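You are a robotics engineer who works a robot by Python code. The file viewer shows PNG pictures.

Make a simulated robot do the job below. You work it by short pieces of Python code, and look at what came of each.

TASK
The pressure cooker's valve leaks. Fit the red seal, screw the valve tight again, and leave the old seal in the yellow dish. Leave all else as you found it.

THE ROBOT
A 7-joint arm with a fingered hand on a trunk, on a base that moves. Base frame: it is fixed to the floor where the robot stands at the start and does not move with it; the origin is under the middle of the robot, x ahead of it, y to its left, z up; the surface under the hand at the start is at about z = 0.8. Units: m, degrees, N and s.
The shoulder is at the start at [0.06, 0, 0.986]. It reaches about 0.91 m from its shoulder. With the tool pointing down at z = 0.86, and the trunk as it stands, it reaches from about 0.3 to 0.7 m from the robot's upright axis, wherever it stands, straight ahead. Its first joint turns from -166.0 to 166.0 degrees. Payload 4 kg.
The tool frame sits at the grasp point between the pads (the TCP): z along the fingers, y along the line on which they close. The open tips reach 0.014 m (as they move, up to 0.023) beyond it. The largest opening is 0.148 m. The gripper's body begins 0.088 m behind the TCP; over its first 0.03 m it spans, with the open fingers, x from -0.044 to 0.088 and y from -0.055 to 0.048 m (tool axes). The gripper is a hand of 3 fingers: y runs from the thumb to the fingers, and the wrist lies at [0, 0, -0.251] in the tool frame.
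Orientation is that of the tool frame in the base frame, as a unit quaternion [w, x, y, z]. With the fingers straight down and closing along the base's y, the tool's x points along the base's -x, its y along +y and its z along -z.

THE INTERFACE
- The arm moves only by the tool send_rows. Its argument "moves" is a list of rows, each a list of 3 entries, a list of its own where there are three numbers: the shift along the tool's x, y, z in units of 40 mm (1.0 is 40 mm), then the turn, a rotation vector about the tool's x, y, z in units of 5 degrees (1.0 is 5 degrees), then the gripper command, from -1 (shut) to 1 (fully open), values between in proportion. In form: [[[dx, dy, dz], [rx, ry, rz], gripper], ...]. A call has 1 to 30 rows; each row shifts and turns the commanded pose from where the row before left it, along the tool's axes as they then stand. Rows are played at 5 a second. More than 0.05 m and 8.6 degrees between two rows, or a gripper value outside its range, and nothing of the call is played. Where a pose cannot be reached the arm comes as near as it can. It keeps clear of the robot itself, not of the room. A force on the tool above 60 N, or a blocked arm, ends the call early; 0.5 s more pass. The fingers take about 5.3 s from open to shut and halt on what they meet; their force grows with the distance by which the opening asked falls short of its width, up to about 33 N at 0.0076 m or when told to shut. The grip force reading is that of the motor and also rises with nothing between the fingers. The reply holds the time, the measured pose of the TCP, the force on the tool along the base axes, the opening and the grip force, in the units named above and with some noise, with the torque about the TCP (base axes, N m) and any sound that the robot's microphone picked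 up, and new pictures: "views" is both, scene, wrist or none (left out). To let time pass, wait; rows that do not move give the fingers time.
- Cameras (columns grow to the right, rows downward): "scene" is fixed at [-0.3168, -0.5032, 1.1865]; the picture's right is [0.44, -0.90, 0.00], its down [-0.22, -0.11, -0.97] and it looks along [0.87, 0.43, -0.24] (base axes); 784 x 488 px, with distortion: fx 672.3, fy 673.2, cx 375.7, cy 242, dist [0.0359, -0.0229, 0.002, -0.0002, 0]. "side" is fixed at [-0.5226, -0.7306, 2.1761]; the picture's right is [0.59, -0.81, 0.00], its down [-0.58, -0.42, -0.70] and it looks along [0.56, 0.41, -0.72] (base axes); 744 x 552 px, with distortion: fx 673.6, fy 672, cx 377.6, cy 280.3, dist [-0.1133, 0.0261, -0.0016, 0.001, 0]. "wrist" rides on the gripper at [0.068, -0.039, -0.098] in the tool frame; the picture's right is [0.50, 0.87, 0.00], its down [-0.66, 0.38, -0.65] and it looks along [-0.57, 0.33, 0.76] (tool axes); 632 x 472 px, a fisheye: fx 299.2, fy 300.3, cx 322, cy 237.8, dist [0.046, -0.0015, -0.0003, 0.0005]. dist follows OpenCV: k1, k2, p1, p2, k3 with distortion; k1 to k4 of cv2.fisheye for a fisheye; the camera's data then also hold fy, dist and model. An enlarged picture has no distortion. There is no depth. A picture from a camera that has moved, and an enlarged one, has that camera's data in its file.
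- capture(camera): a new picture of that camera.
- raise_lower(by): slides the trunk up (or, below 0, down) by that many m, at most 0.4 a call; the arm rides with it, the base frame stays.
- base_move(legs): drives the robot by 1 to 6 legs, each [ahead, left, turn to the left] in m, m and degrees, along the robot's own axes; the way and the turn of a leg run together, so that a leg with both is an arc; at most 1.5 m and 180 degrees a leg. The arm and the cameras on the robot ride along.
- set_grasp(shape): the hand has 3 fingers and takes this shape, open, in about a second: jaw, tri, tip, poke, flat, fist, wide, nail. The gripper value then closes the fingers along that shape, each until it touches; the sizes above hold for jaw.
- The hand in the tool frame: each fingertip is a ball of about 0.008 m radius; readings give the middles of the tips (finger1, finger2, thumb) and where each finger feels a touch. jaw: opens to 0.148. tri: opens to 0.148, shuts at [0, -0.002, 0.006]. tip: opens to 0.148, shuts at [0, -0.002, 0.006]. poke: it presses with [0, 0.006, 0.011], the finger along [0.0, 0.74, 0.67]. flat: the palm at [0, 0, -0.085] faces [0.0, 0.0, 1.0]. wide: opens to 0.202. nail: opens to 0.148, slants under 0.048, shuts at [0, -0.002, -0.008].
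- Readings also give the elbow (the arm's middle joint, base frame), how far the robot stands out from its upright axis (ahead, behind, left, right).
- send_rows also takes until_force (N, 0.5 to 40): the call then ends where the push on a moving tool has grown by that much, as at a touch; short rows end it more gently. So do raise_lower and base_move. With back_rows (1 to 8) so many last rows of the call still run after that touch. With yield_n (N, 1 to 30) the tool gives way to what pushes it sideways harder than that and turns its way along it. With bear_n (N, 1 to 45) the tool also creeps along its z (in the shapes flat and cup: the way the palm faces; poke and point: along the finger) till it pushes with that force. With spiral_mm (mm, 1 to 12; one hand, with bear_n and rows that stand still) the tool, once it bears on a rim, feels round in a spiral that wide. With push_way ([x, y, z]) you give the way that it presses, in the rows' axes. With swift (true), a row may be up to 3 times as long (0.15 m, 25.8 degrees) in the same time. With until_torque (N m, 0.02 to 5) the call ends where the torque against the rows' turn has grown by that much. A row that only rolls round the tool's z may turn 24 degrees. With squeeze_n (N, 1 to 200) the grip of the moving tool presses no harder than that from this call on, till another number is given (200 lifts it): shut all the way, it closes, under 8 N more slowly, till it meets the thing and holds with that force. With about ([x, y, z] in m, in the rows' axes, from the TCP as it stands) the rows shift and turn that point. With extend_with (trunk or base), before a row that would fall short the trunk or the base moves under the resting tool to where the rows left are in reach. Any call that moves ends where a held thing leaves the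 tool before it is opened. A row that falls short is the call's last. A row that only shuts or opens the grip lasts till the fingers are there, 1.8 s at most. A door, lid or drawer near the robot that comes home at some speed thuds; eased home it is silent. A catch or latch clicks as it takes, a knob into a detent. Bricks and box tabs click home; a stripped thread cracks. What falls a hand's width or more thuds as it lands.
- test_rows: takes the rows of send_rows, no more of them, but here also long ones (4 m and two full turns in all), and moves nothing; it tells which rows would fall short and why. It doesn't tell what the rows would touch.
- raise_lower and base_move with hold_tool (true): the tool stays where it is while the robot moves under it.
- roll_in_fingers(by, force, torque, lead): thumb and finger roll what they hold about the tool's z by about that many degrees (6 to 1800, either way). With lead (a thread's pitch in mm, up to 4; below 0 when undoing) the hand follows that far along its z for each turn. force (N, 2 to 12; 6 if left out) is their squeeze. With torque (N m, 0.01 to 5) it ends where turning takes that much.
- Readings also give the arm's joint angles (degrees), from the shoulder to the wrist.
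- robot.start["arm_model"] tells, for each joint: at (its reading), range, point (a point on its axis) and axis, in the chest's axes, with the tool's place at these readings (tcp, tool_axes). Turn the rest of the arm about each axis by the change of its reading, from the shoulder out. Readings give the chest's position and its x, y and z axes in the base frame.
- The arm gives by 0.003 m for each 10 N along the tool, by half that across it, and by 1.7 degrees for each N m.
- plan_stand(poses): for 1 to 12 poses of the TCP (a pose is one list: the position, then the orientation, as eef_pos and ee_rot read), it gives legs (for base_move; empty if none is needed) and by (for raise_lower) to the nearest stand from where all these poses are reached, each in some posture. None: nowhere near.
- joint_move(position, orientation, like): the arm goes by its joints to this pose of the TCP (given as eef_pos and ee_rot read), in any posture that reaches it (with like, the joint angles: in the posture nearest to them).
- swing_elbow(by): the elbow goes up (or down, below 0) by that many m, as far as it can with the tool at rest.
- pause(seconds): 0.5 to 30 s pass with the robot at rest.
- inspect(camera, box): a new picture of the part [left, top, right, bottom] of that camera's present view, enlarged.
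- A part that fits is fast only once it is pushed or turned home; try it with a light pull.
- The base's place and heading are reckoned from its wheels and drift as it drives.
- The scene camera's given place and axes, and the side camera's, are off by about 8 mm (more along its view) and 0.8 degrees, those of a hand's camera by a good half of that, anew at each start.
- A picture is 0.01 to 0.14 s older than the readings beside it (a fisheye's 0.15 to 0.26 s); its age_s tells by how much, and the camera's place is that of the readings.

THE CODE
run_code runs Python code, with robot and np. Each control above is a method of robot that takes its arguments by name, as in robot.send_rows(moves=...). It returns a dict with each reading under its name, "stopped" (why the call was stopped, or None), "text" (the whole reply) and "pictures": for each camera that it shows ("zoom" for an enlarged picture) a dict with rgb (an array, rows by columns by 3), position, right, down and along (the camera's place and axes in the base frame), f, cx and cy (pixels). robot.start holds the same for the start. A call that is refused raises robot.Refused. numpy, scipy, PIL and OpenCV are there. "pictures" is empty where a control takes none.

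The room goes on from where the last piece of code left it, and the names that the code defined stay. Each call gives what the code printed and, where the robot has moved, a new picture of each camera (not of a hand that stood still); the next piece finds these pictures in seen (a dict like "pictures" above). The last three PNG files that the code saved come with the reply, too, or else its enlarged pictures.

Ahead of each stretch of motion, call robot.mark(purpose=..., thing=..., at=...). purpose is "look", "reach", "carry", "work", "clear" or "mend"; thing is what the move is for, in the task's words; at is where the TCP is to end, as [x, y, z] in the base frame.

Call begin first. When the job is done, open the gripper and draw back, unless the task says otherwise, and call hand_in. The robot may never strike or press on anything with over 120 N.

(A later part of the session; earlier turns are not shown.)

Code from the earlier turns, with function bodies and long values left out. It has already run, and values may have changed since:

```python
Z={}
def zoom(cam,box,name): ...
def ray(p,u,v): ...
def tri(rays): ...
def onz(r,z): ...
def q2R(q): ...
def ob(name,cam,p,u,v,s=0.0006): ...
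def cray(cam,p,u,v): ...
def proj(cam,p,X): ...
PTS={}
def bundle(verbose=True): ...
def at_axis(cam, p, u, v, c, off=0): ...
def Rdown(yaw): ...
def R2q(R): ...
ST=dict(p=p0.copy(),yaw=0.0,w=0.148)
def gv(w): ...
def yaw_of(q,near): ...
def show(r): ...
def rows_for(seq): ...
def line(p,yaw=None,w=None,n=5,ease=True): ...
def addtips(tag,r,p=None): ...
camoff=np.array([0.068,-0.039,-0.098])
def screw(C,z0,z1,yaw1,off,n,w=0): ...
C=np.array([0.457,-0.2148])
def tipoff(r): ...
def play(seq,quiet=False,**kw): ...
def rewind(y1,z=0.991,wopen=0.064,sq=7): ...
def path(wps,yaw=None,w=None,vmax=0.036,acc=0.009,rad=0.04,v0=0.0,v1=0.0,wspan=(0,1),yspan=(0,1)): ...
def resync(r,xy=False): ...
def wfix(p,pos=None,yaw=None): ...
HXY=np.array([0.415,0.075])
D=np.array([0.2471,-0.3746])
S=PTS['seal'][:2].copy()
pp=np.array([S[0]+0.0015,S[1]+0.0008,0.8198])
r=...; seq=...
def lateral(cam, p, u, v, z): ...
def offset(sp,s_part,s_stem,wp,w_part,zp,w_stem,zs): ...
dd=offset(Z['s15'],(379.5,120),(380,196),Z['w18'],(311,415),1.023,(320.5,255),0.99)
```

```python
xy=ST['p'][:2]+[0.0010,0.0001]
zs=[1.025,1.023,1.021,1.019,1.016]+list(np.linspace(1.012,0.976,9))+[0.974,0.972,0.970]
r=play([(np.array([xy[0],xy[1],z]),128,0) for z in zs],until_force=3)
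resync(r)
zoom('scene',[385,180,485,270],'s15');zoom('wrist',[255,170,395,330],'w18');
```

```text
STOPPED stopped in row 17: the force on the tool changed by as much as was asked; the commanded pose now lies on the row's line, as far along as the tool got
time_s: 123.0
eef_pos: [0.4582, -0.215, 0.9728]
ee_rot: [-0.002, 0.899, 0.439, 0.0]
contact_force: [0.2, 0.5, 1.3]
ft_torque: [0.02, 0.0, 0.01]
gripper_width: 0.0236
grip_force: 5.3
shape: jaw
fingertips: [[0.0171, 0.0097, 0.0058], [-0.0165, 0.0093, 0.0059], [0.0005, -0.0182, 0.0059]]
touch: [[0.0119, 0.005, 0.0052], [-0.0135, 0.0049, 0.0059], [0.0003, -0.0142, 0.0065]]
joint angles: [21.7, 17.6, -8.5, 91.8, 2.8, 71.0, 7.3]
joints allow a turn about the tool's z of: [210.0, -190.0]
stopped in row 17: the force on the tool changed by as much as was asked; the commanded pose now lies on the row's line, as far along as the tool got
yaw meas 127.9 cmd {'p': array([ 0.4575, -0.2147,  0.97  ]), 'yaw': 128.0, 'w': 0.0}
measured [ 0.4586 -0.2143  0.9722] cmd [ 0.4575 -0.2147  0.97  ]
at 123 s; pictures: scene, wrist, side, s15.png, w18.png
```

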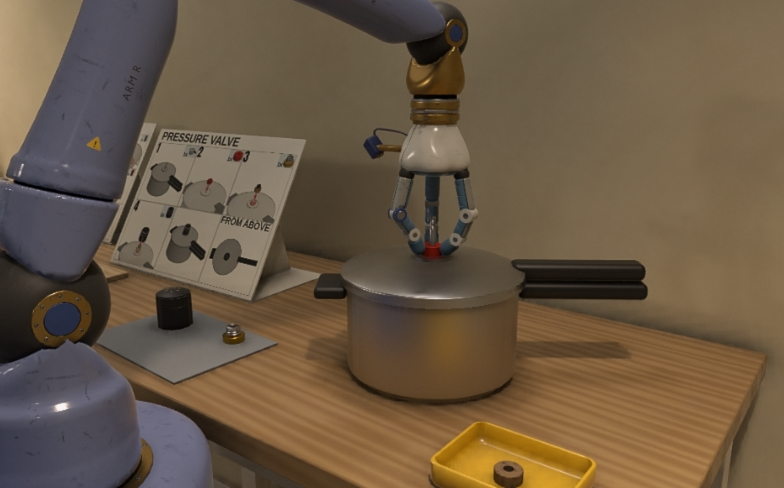

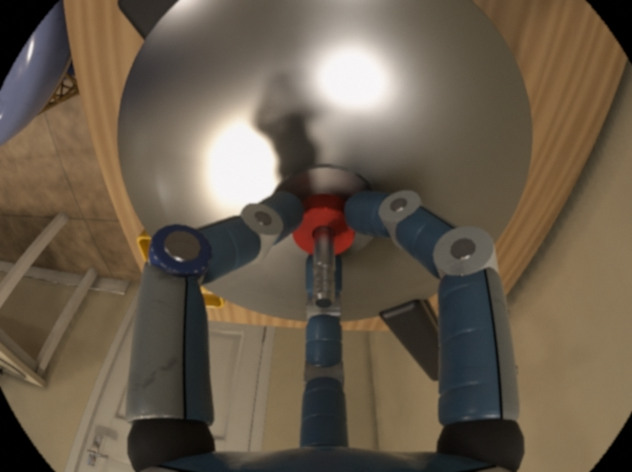

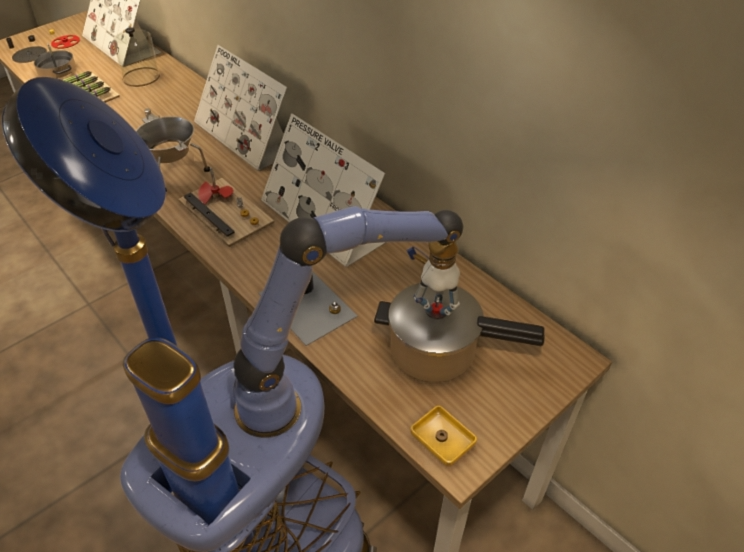

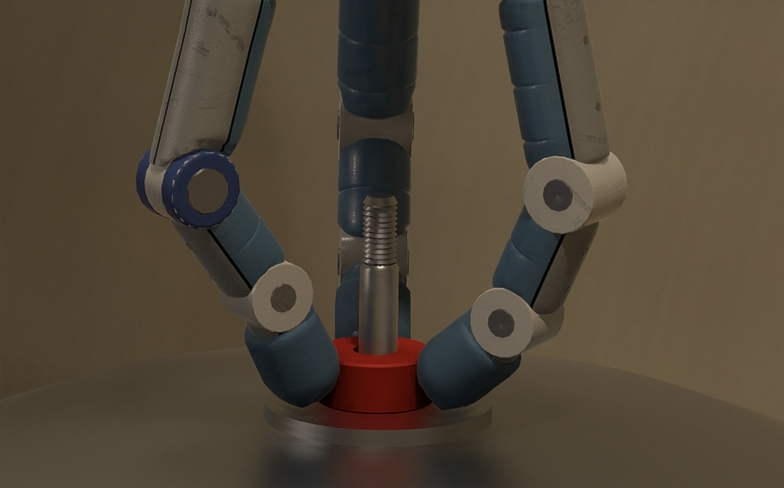

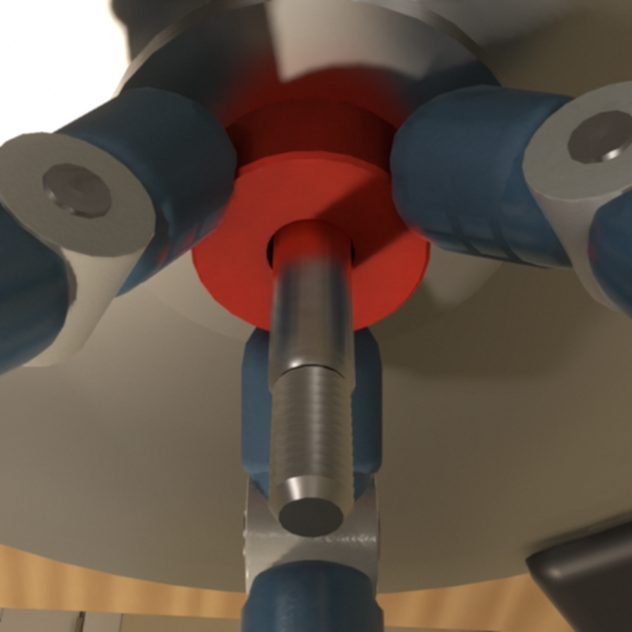

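```python
robot.mark(purpose='clear',thing='red seal',at=[C[0],C[1],1.04])
r=play([(ST['p'].copy(),128,0.04)],quiet=True)
robot.mark(purpose='reach',thing='spring holder',at=[HXY[0],HXY[1],0.8195])
h=HXY+[0.0003,0]
seq=path([[ST['p'][0],ST['p'][1],1.055],[0.44,-0.10,1.05],[h[0],h[1],1.0],[h[0],h[1],0.8225]],rad=[0.022,0.05,0.08],w=0.046,wspan=(0.1,0.3),acc=0.007)
print(len(seq)); print(np.array([s[0] for s in seq[:7]]))
r=play(seq+[seq[-1]]*2); resync(r); ST['p'][2]=0.8225
zoom('scene',[385,180,485,270],'s15');zoom('scene',[190,290,270,370],'s16');zoom('wrist',[255,170,395,330],'w19');
```

```text
20
[[ 0.4575 -0.2147  0.9762]
 [ 0.4575 -0.2147  0.9869]
 [ 0.4575 -0.2147  1.0044]
 [ 0.4575 -0.2147  1.0286]
 [ 0.4552 -0.1997  1.052 ]
 [ 0.4499 -0.165   1.0528]
 [ 0.4446 -0.1301  1.0507]]
time_s: 128.8
eef_pos: [0.4144, 0.075, 0.8216]
ee_rot: [-0.001, 0.899, 0.439, 0.0]
contact_force: [0.2, 0.4, 0.2]
mean force: [0.28, -0.14, -0.46]
ft_torque: [0.01, 0.01, 0.01]
gripper_width: 0.0458
grip_force: 0.0
shape: jaw
fingertips: [[0.0258, 0.0154, 0.006], [-0.0273, 0.0163, 0.0063], [-0.0003, -0.031, 0.0061]]
joint angles: [-4.5, 16.2, 8.2, 124.2, -3.3, 39.9, 52.9]
joints allow a turn about the tool's z of: [180.0, -280.0]
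yaw meas 127.9 cmd {'p': array([0.4153, 0.075 , 0.8225]), 'yaw': 128.0, 'w': 0.046}
measured [0.4148 0.0749 0.8219] cmd [0.4153 0.075  0.8225]
at 129 s; pictures: scene, wrist, side, s15.png, s16.png, w19.png
```

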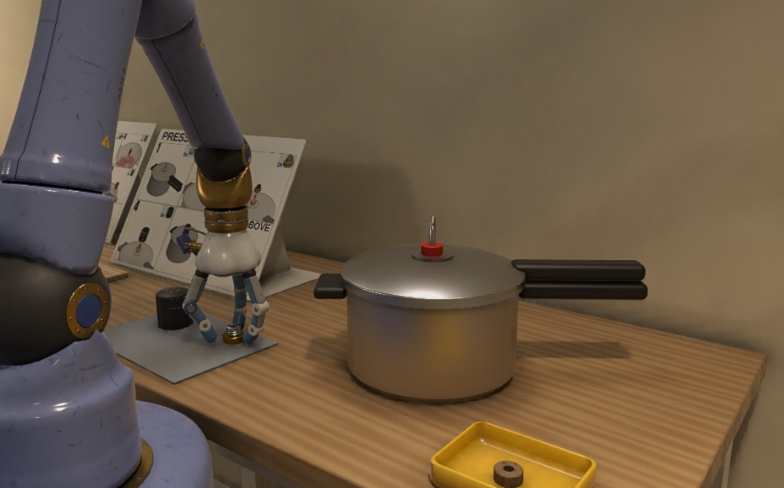

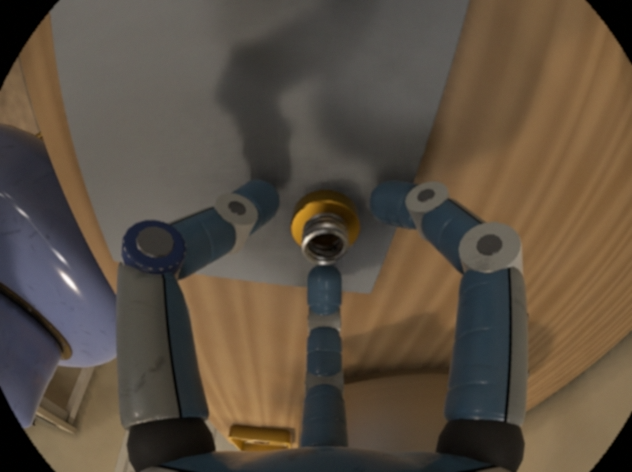

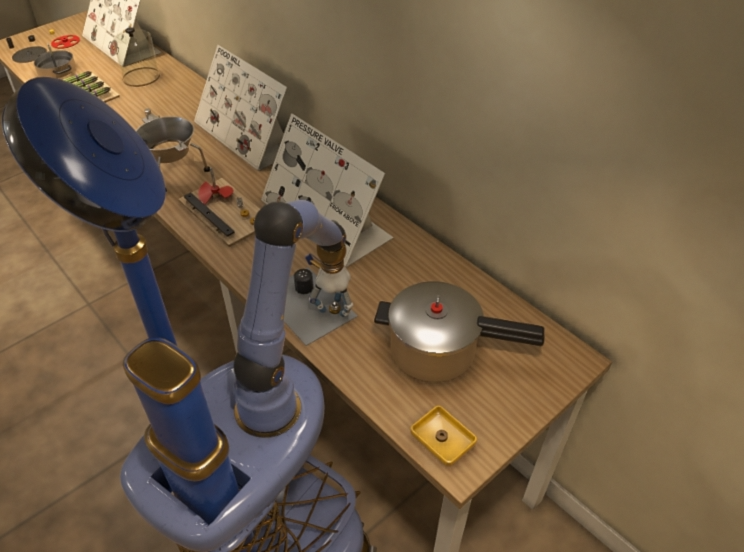

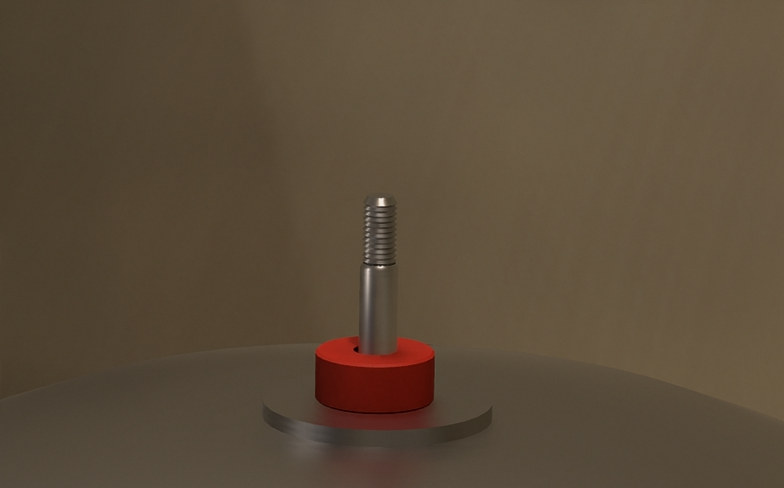

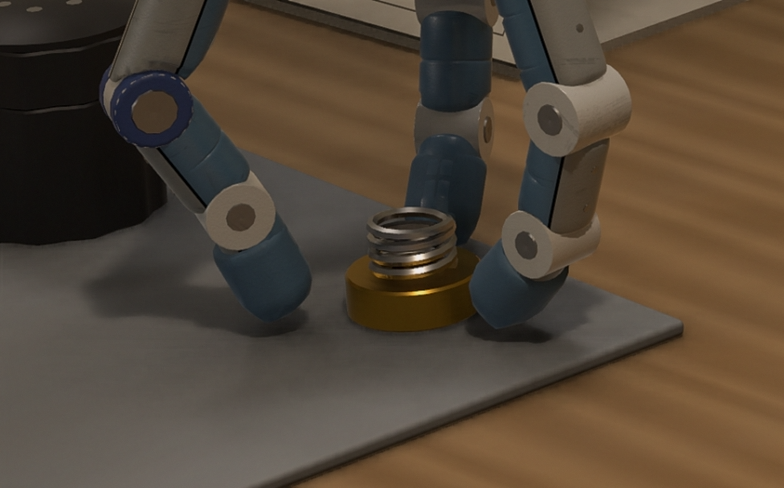

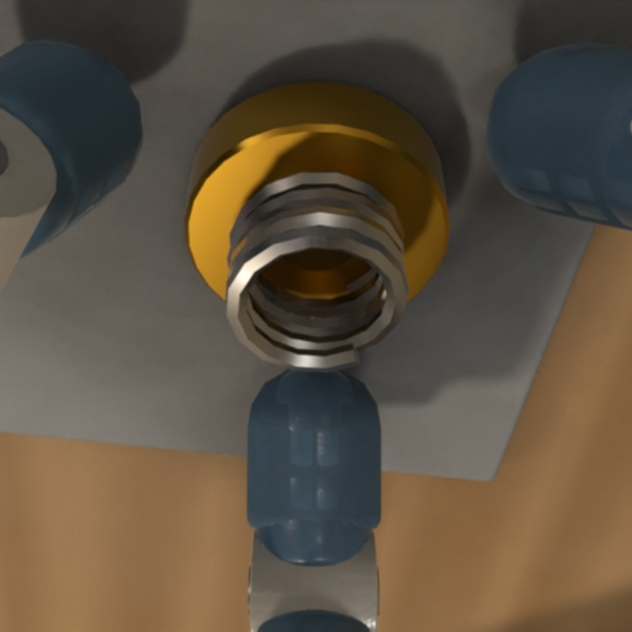

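```python
pp=np.array([h[0]+0.0001,h[1],0.8191])
r=play([(pp,128,0.040),(pp,128,0),(pp,128,0)],squeeze_n=5); print(tipoff(r))
zoom('wrist',[255,170,395,330],'w19')
if r['gripper_width']>0.02 and r['grip_force']>2.5:
    robot.mark(purpose='carry',thing='spring holder',at=[C[0],C[1],0.984])
    r=play(line([pp[0],pp[1],0.845],n=4))
zoom('scene',[190,270,270,350],'s16');zoom('wrist',[255,170,395,330],'w20');
```

```text
time_s: 130.5
eef_pos: [0.4147, 0.0742, 0.8189]
ee_rot: [-0.001, 0.899, 0.439, 0.0]
contact_force: [0.2, 0.0, 0.4]
mean force: [0.15, -0.18, 0.01]
ft_torque: [-0.01, -0.04, 0.0]
gripper_width: 0.0285
grip_force: 3.6
shape: jaw
fingertips: [[0.0178, 0.0111, 0.006], [-0.0189, 0.0113, 0.0048], [0.0002, -0.021, 0.0055]]
touch: [[0.013, 0.0084, 0.0061], [-0.0138, 0.0071, 0.0052], [-0.0009, -0.014, 0.0056]]
joint angles: [-4.5, 16.6, 8.1, 124.3, -3.4, 39.3, 52.8]
joints allow a turn about the tool's z of: [180.0, -280.0]
yaw meas 127.9 cmd {'p': array([0.4154, 0.075 , 0.8191]), 'yaw': 128.0, 'w': 0.0}
(array([0.021, 0.022, 0.021]), array([-0.0006,  0.0003]))
time_s: 132.3
eef_pos: [0.4143, 0.075, 0.8442]
ee_rot: [-0.001, 0.899, 0.439, 0.0]
contact_force: [-0.3, 0.2, -1.4]
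ft_torque: [-0.02, 0.02, 0.01]
gripper_width: 0.0283
grip_force: 5.6
shape: jaw
fingertips: [[0.0182, 0.0109, 0.0042], [-0.0189, 0.0113, 0.0048], [0.0002, -0.021, 0.0055]]
touch: [[0.0124, 0.0081, 0.0053], [-0.0136, 0.0064, 0.0054], [-0.0007, -0.0152, 0.0057]]
joint angles: [-4.2, 13.3, 8.3, 123.2, -2.5, 43.7, 52.1]
joints allow a turn about the tool's z of: [130.0, -280.0]
yaw meas 127.9 cmd {'p': array([0.4154, 0.075 , 0.845 ]), 'yaw': 128.0, 'w': 0.0}
at 132 s; pictures: scene, wrist, side, w19.png, s16.png, w20.png
```

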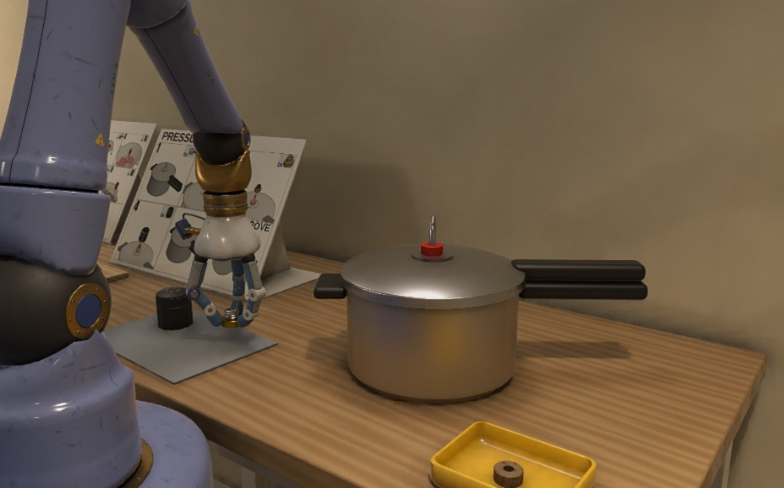

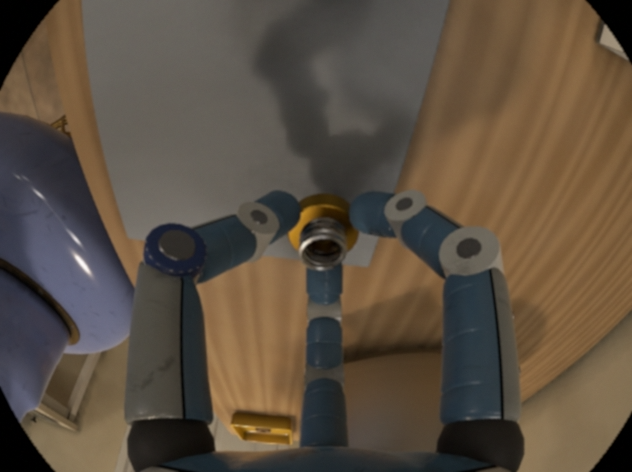

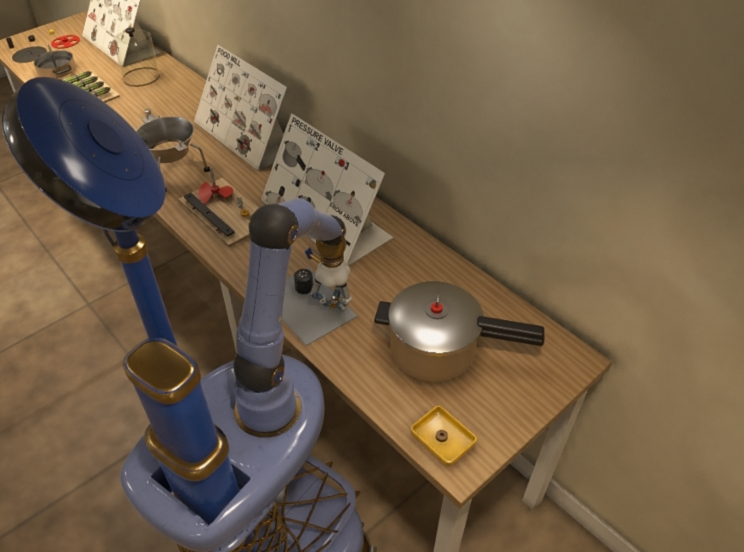

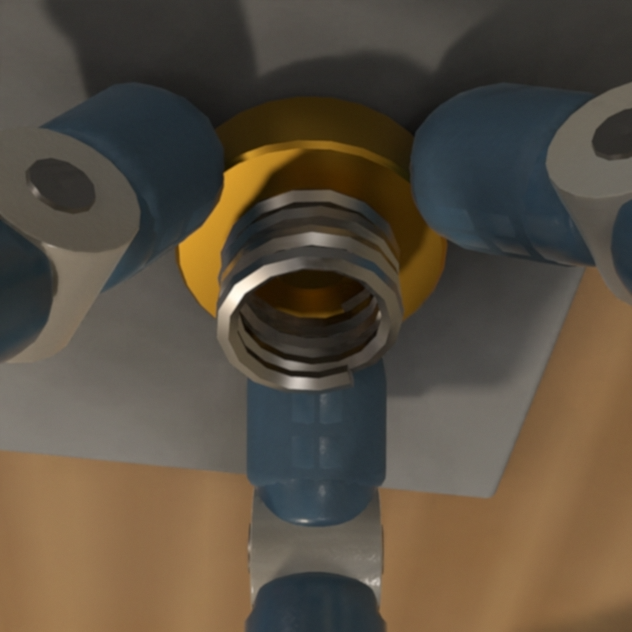

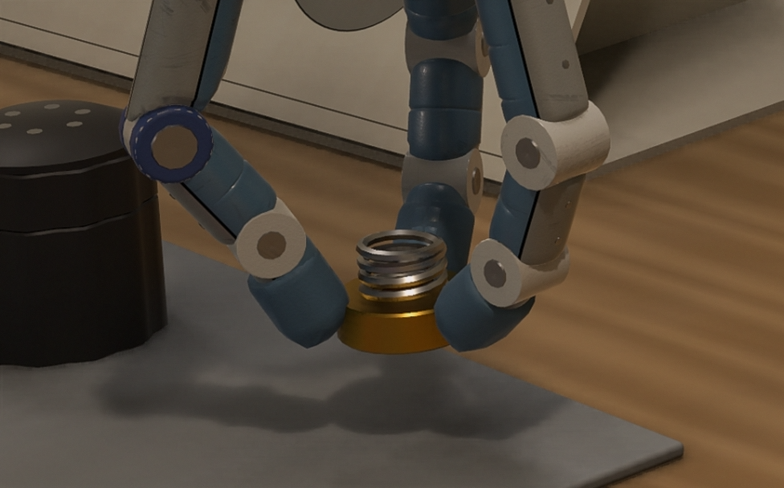

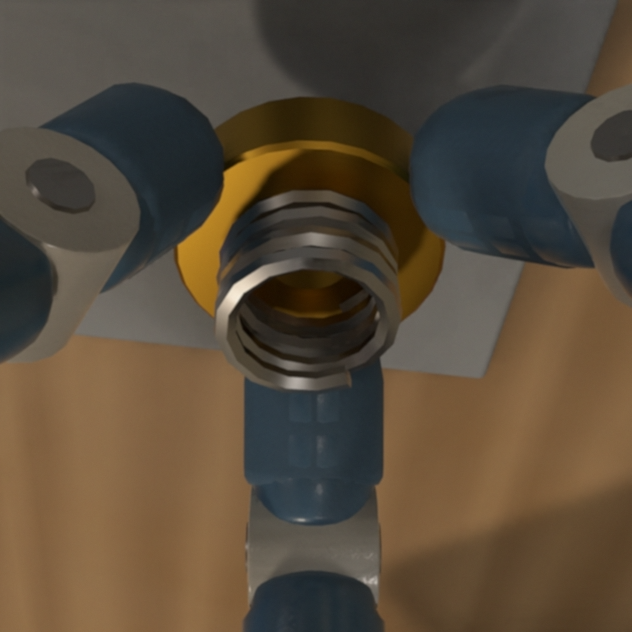

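```python
xy=np.array([0.4575,-0.215])
seq=path([[pp[0],pp[1],1.0],[0.44,-0.10,1.055],[xy[0],xy[1],1.055],[xy[0],xy[1],1.026]],rad=[0.08,0.05,0.02],acc=0.006)
r=play(seq+[seq[-1]]*2)
zoom('scene',[385,180,485,270],'s17');zoom('wrist',[255,130,395,290],'w21');print(Z['w21']['position']-Rdown(128)@camoff)
```

```text
time_s: 136.5
eef_pos: [0.4567, -0.2168, 1.0255]
ee_rot: [-0.002, 0.899, 0.439, 0.0]
contact_force: [0.2, -0.2, -1.1]
mean force: [-0.01, -0.39, -0.48]
ft_torque: [0.01, 0.01, -0.01]
gripper_width: 0.0283
grip_force: 5.2
shape: jaw
fingertips: [[0.0182, 0.0102, 0.006], [-0.0189, 0.0113, 0.0048], [0.0002, -0.021, 0.0055]]
touch: [[0.0132, 0.0075, 0.0064], [-0.0146, 0.0071, 0.0049], [-0.0012, -0.0145, 0.0062]]
joint angles: [20.5, 16.2, -10.2, 84.4, 3.0, 79.8, 7.1]
joints allow a turn about the tool's z of: [170.0, -190.0]
yaw meas 127.9 cmd {'p': array([ 0.4575, -0.215 ,  1.026 ]), 'yaw': 128.0, 'w': 0.0}
[ 0.4574 -0.2151  1.0245]
at 137 s; pictures: scene, wrist, side, s17.png, w21.png
```

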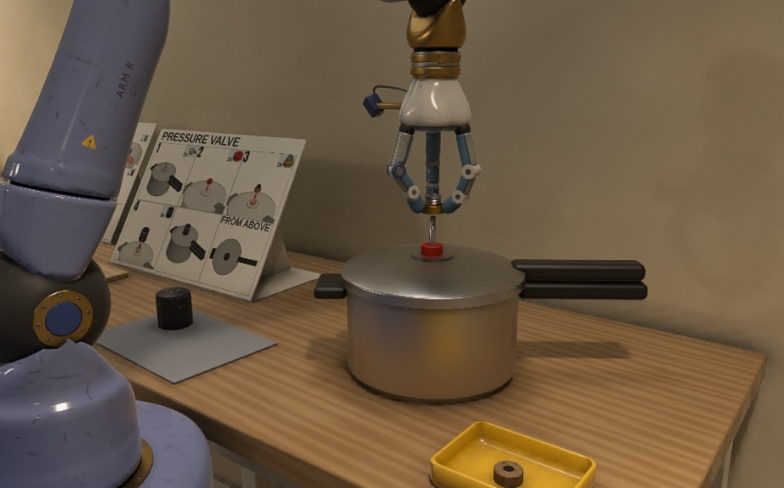

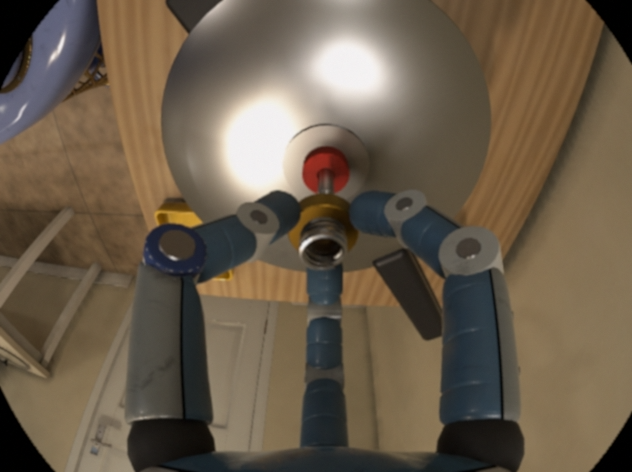

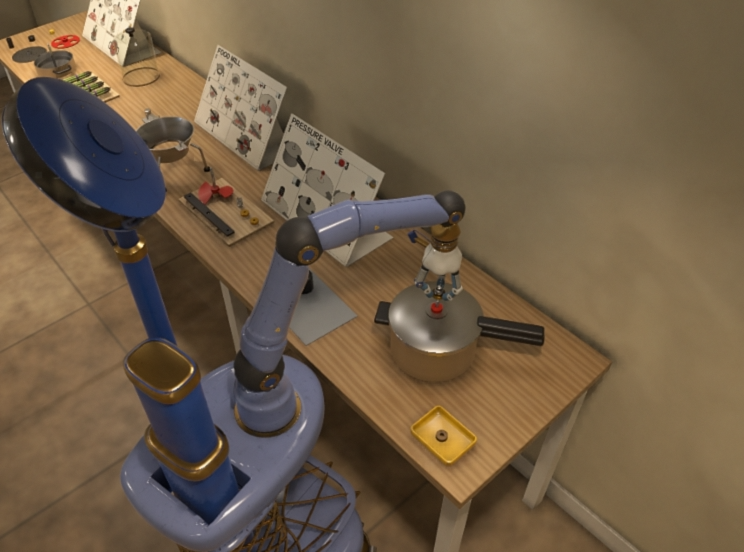

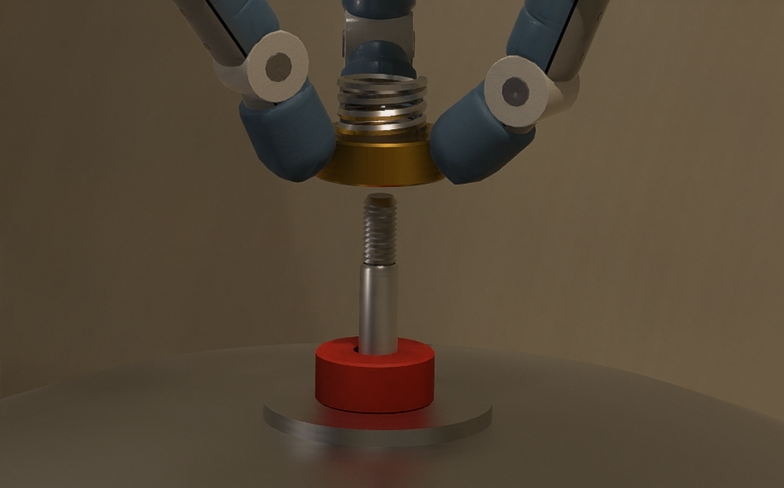

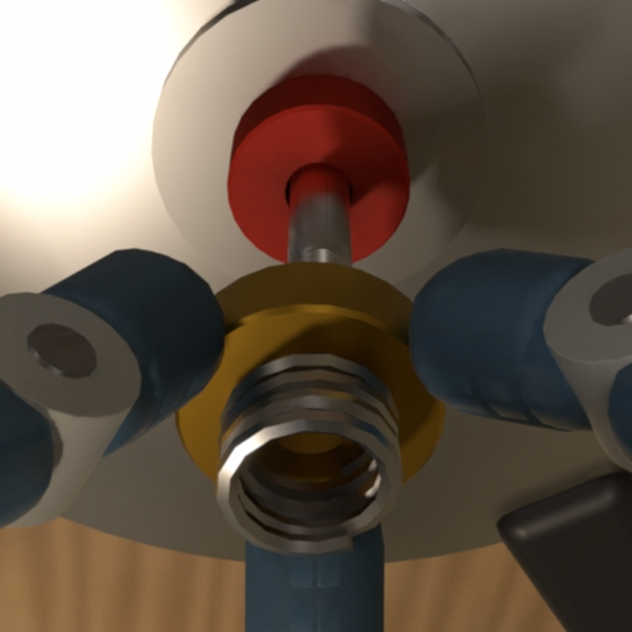

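```python
dd=offset(Z['s17'],(382,150),(380,196),Z['w21'],(310.5,412),1.0205,(320,255),0.989); print(dd)
xy=ST['p'][:2]+dd*0.85
zs=[1.024,1.022,1.020,1.018,1.015]+list(np.linspace(1.011,0.987,7))+[0.985,0.983,0.981]
r=play([(np.array([xy[0],xy[1],z]),128,0) for z in zs],until_force=3)
resync(r)
zoom('scene',[385,180,485,270],'s17');zoom('wrist',[255,170,395,330],'w21');
```

```text
[ 0.4567 -0.2159  1.0205] [ 0.4581 -0.2143  0.989 ] -0.0002953409920505301 -0.0011914412462949442
[0.0013 0.0008]
STOPPED stopped in row 15: the force on the tool changed by as much as was asked; the commanded pose now lies on the row's line, as far along as the tool got
time_s: 140.3
eef_pos: [0.4584, -0.2134, 0.9822]
ee_rot: [-0.001, 0.898, 0.439, 0.0]
contact_force: [0.1, -0.4, 1.0]
ft_torque: [0.0, 0.01, 0.02]
gripper_width: 0.0283
grip_force: 5.4
shape: jaw
fingertips: [[0.0182, 0.0102, 0.006], [-0.0189, 0.0093, 0.0051], [-0.0008, -0.0218, 0.0042]]
touch: [[0.0126, 0.0081, 0.0053], [-0.0131, 0.0074, 0.0045], [-0.0007, -0.0152, 0.0042]]
joint angles: [20.4, 17.2, -10.2, 90.6, 3.2, 72.6, 6.9]
joints allow a turn about the tool's z of: [210.0, -190.0]
stopped in row 15: the force on the tool changed by as much as was asked; the commanded pose now lies on the row's line, as far along as the tool got
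yaw meas 127.9 cmd {'p': array([ 0.4586, -0.2143,  0.981 ]), 'yaw': 128.0, 'w': 0.0}
measured [ 0.4575 -0.2139  0.9823] cmd [ 0.4586 -0.2143  0.981 ]
at 140 s; pictures: scene, wrist, side, s17.png, w21.png
```

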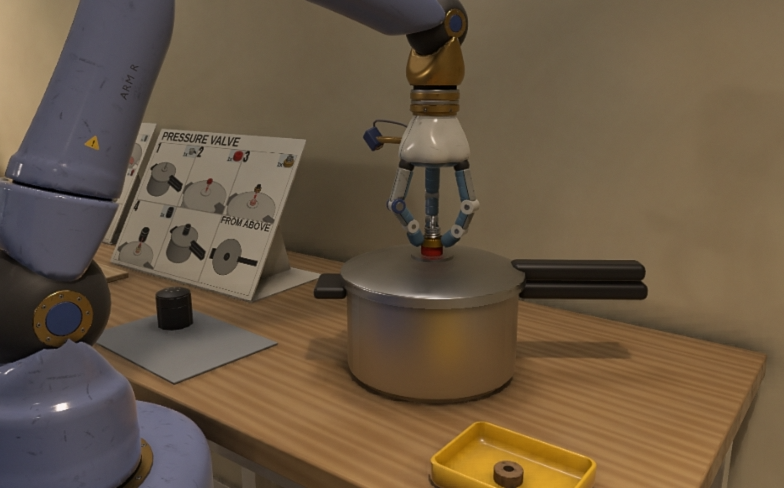

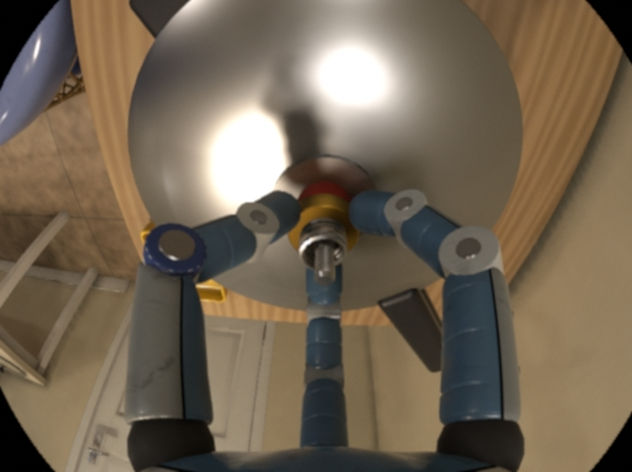

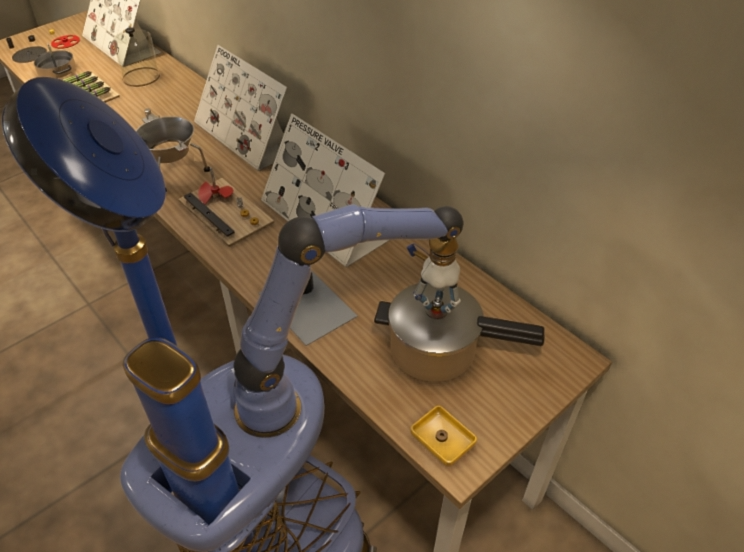

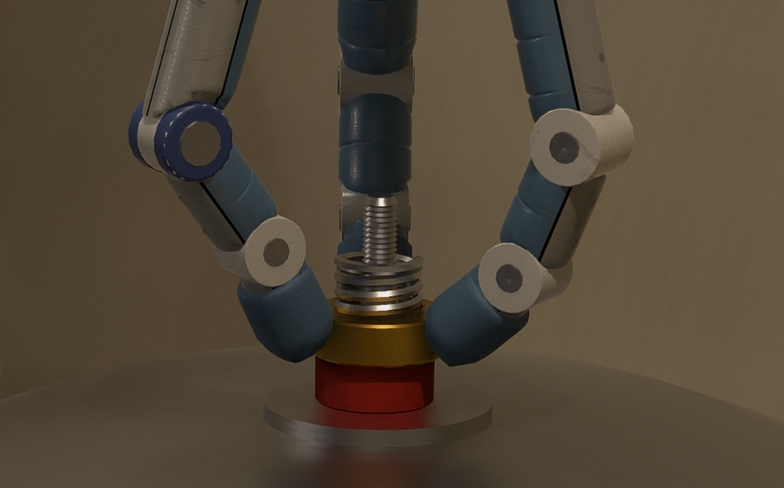

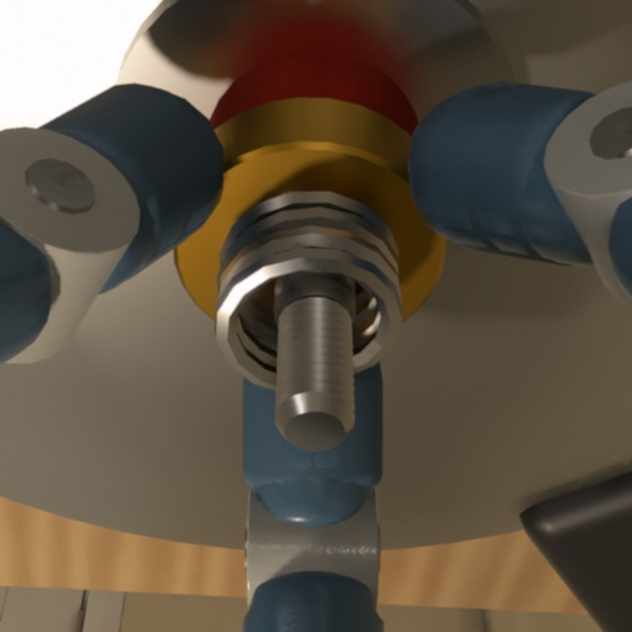

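```python
robot.mark(purpose='clear',thing='spring holder',at=[C[0],C[1],1.04])
r=play([(ST['p'].copy(),128,0.046)],quiet=True)
cp=np.array([0.4312,0.1952])
robot.mark(purpose='reach',thing='valve cap',at=[cp[0],cp[1],0.837])
seq=path([[ST['p'][0],ST['p'][1],1.06],[0.44,0.06,1.04],[cp[0],cp[1],0.95],[cp[0],cp[1],0.837]],rad=[0.025,0.08,0.045],w=0.068,yaw=40,wspan=(0.1,0.5),yspan=(0.15,0.8),acc=0.007)
print(len(seq)); print(np.array([s[0] for s in seq[:6]+seq[-6:]]))
r=play(seq+[seq[-1]]*2); resync(r); ST['p'][2]=0.837
zoom('scene',[385,180,485,270],'s18');zoom('scene',[140,260,220,340],'s19');zoom('wrist',[255,190,405,340],'w22');
```

```text
22
[[ 0.4586 -0.2143  0.9864]
 [ 0.4586 -0.2143  0.9973]
 [ 0.4586 -0.2143  1.0151]
 [ 0.4586 -0.2139  1.0398]
 [ 0.457  -0.1907  1.0572]
 [ 0.4546 -0.1553  1.0557]
 [ 0.4313  0.1929  0.9259]
 [ 0.4312  0.1952  0.8945]
 [ 0.4312  0.1952  0.8698]
 [ 0.4312  0.1952  0.852 ]
 [ 0.4312  0.1952  0.8411]
 [ 0.4312  0.1952  0.837 ]]
time_s: 146.4
eef_pos: [0.4292, 0.1934, 0.8354]
ee_rot: [0.0, 0.345, 0.939, 0.0]
contact_force: [-0.2, -0.2, 0.2]
mean force: [-0.12, 0.1, 0.06]
ft_torque: [0.01, 0.02, -0.02]
gripper_width: 0.0676
grip_force: 0.1
shape: jaw
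fingertips: [[0.0361, 0.021, 0.0059], [-0.0362, 0.0202, 0.0064], [0.0004, -0.0412, 0.0057]]
joint angles: [-12.9, 22.6, 17.9, 112.1, -9.3, 46.7, -13.9]
joints allow a turn about the tool's z of: [250.0, -200.0]
yaw meas 40.3 cmd {'p': array([0.4312, 0.1952, 0.837 ]), 'yaw': 40.0, 'w': 0.068}
measured [0.4292 0.1943 0.8353] cmd [0.4312 0.1952 0.837 ]
at 146 s; pictures: scene, wrist, side, s18.png, s19.png, w22.png
```

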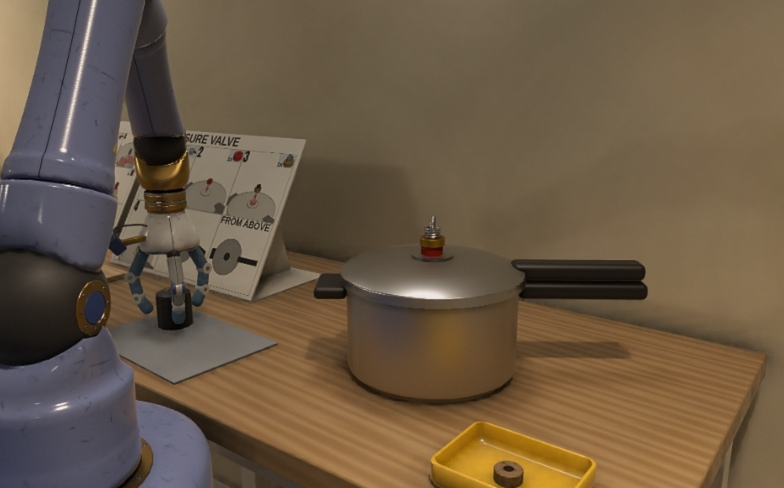

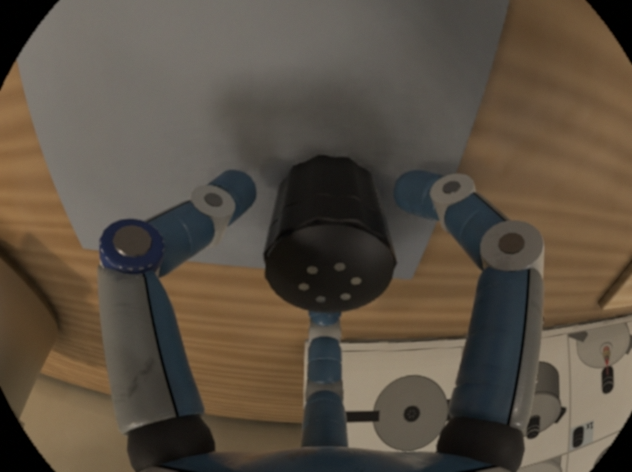

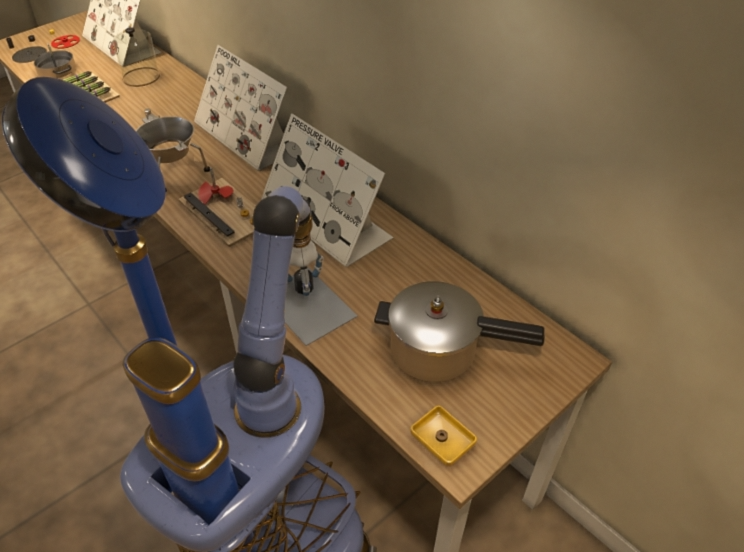

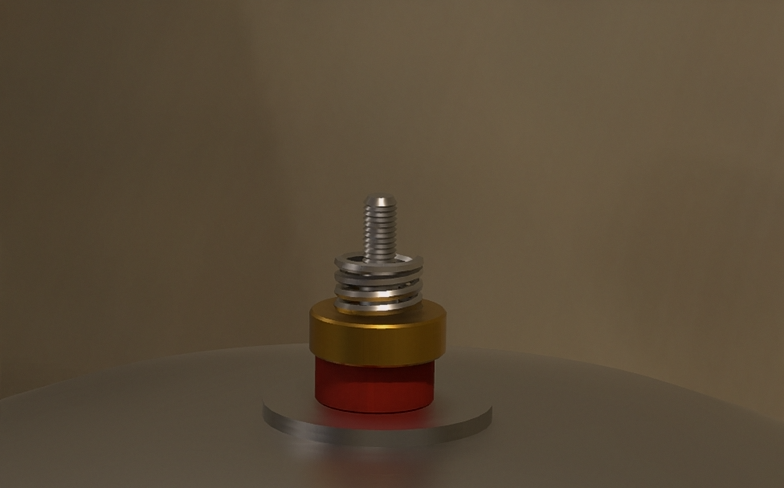

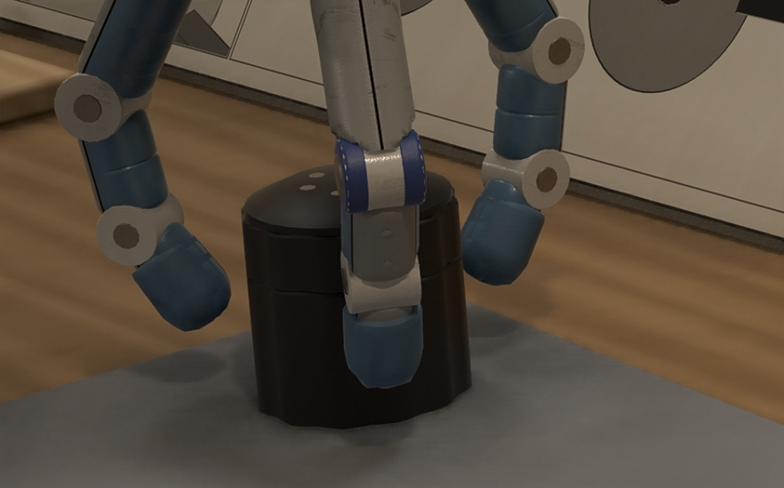

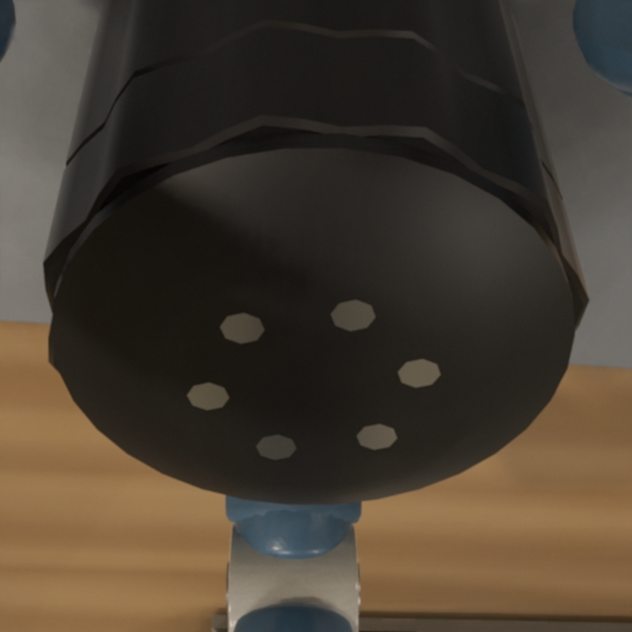

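```python
ST['p']+=[-0.0017,-0.001,-0.0012]
pp=np.array([0.4311,0.1953,0.837])
r=play([(pp,40,0.060),(pp,40,0),(pp,40,0)],squeeze_n=7); print(tipoff(r))
zoom('wrist',[255,190,405,340],'w22')
if r['gripper_width']>0.04 and r['grip_force']>3:
    robot.mark(purpose='carry',thing='valve cap',at=[C[0],C[1],0.995])
    seq=path([[pp[0],pp[1],0.96],[0.44,0.06,1.06],[C[0],C[1],1.07],[C[0],C[1],1.045]],rad=[0.05,0.08,0.02],yaw=-47,yspan=(0.15,0.8),acc=0.006)
    print(len(seq),robot.test_rows(moves=rows_for(seq))['text'])
    r=play(seq+[seq[-1]]*2); print(tipoff(r))
zoom('scene',[385,160,485,260],'s20');zoom('wrist',[245,110,405,320],'w23');zoom('side',[405,255,475,325],'d9');print(Z['w23']['position']-Rdown(-47)@camoff)
```

```text
time_s: 148.2
eef_pos: [0.4312, 0.1945, 0.8385]
ee_rot: [0.0, 0.345, 0.939, 0.0]
contact_force: [0.2, -0.3, -0.4]
mean force: [0.03, -0.1, 0.27]
ft_torque: [0.0, 0.01, -0.01]
gripper_width: 0.0466
grip_force: 6.6
shape: jaw
fingertips: [[0.0261, 0.0152, 0.0065], [-0.0272, 0.0157, 0.0051], [-0.0002, -0.03, 0.006]]
touch: [[0.0222, 0.0115, 0.0064], [-0.0232, 0.0109, 0.0052], [0.0, -0.0252, 0.006]]
joint angles: [-12.9, 22.7, 17.9, 111.5, -9.3, 47.1, -13.9]
joints allow a turn about the tool's z of: [250.0, -200.0]
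yaw meas 40.3 cmd {'p': array([0.4311, 0.1953, 0.837 ]), 'yaw': 40.0, 'w': 0.0}
(array([0.0302, 0.0314, 0.03  ]), array([-0.0007,  0.0005]))
22 every row is in reach
fingertips at the last pose, as now bent (base frame): [[0.429, -0.223, 1.04], [0.465, -0.184, 1.041], [0.48, -0.235, 1.04]]
time_s: 153.1
eef_pos: [0.4592, -0.2147, 1.0466]
ee_rot: [0.001, -0.399, 0.917, 0.003]
contact_force: [-0.5, -0.8, -0.8]
mean force: [0.33, 0.13, -0.85]
ft_torque: [-0.02, -0.03, 0.0]
gripper_width: 0.0465
grip_force: 7.1
shape: jaw
fingertips: [[0.0271, 0.0148, 0.0058], [-0.0261, 0.0152, 0.0047], [-0.0002, -0.03, 0.006]]
touch: [[0.0214, 0.0114, 0.0064], [-0.0223, 0.0105, 0.0049], [-0.0001, -0.0251, 0.0053]]
joint angles: [30.8, 16.0, 3.1, 80.6, -0.6, 83.5, -164.8]
joints allow a turn about the tool's z of: [350.0, -10.0]
yaw meas -47.0 cmd {'p': array([ 0.457 , -0.2148,  1.045 ]), 'yaw': -47.0, 'w': 0.0}
(array([0.0309, 0.0302, 0.03  ]), array([0.0004, 0.0004]))
[ 0.4594 -0.2161  1.0463]
at 153 s; pictures: scene, wrist, side, s20.png, w23.png, d9.png
```

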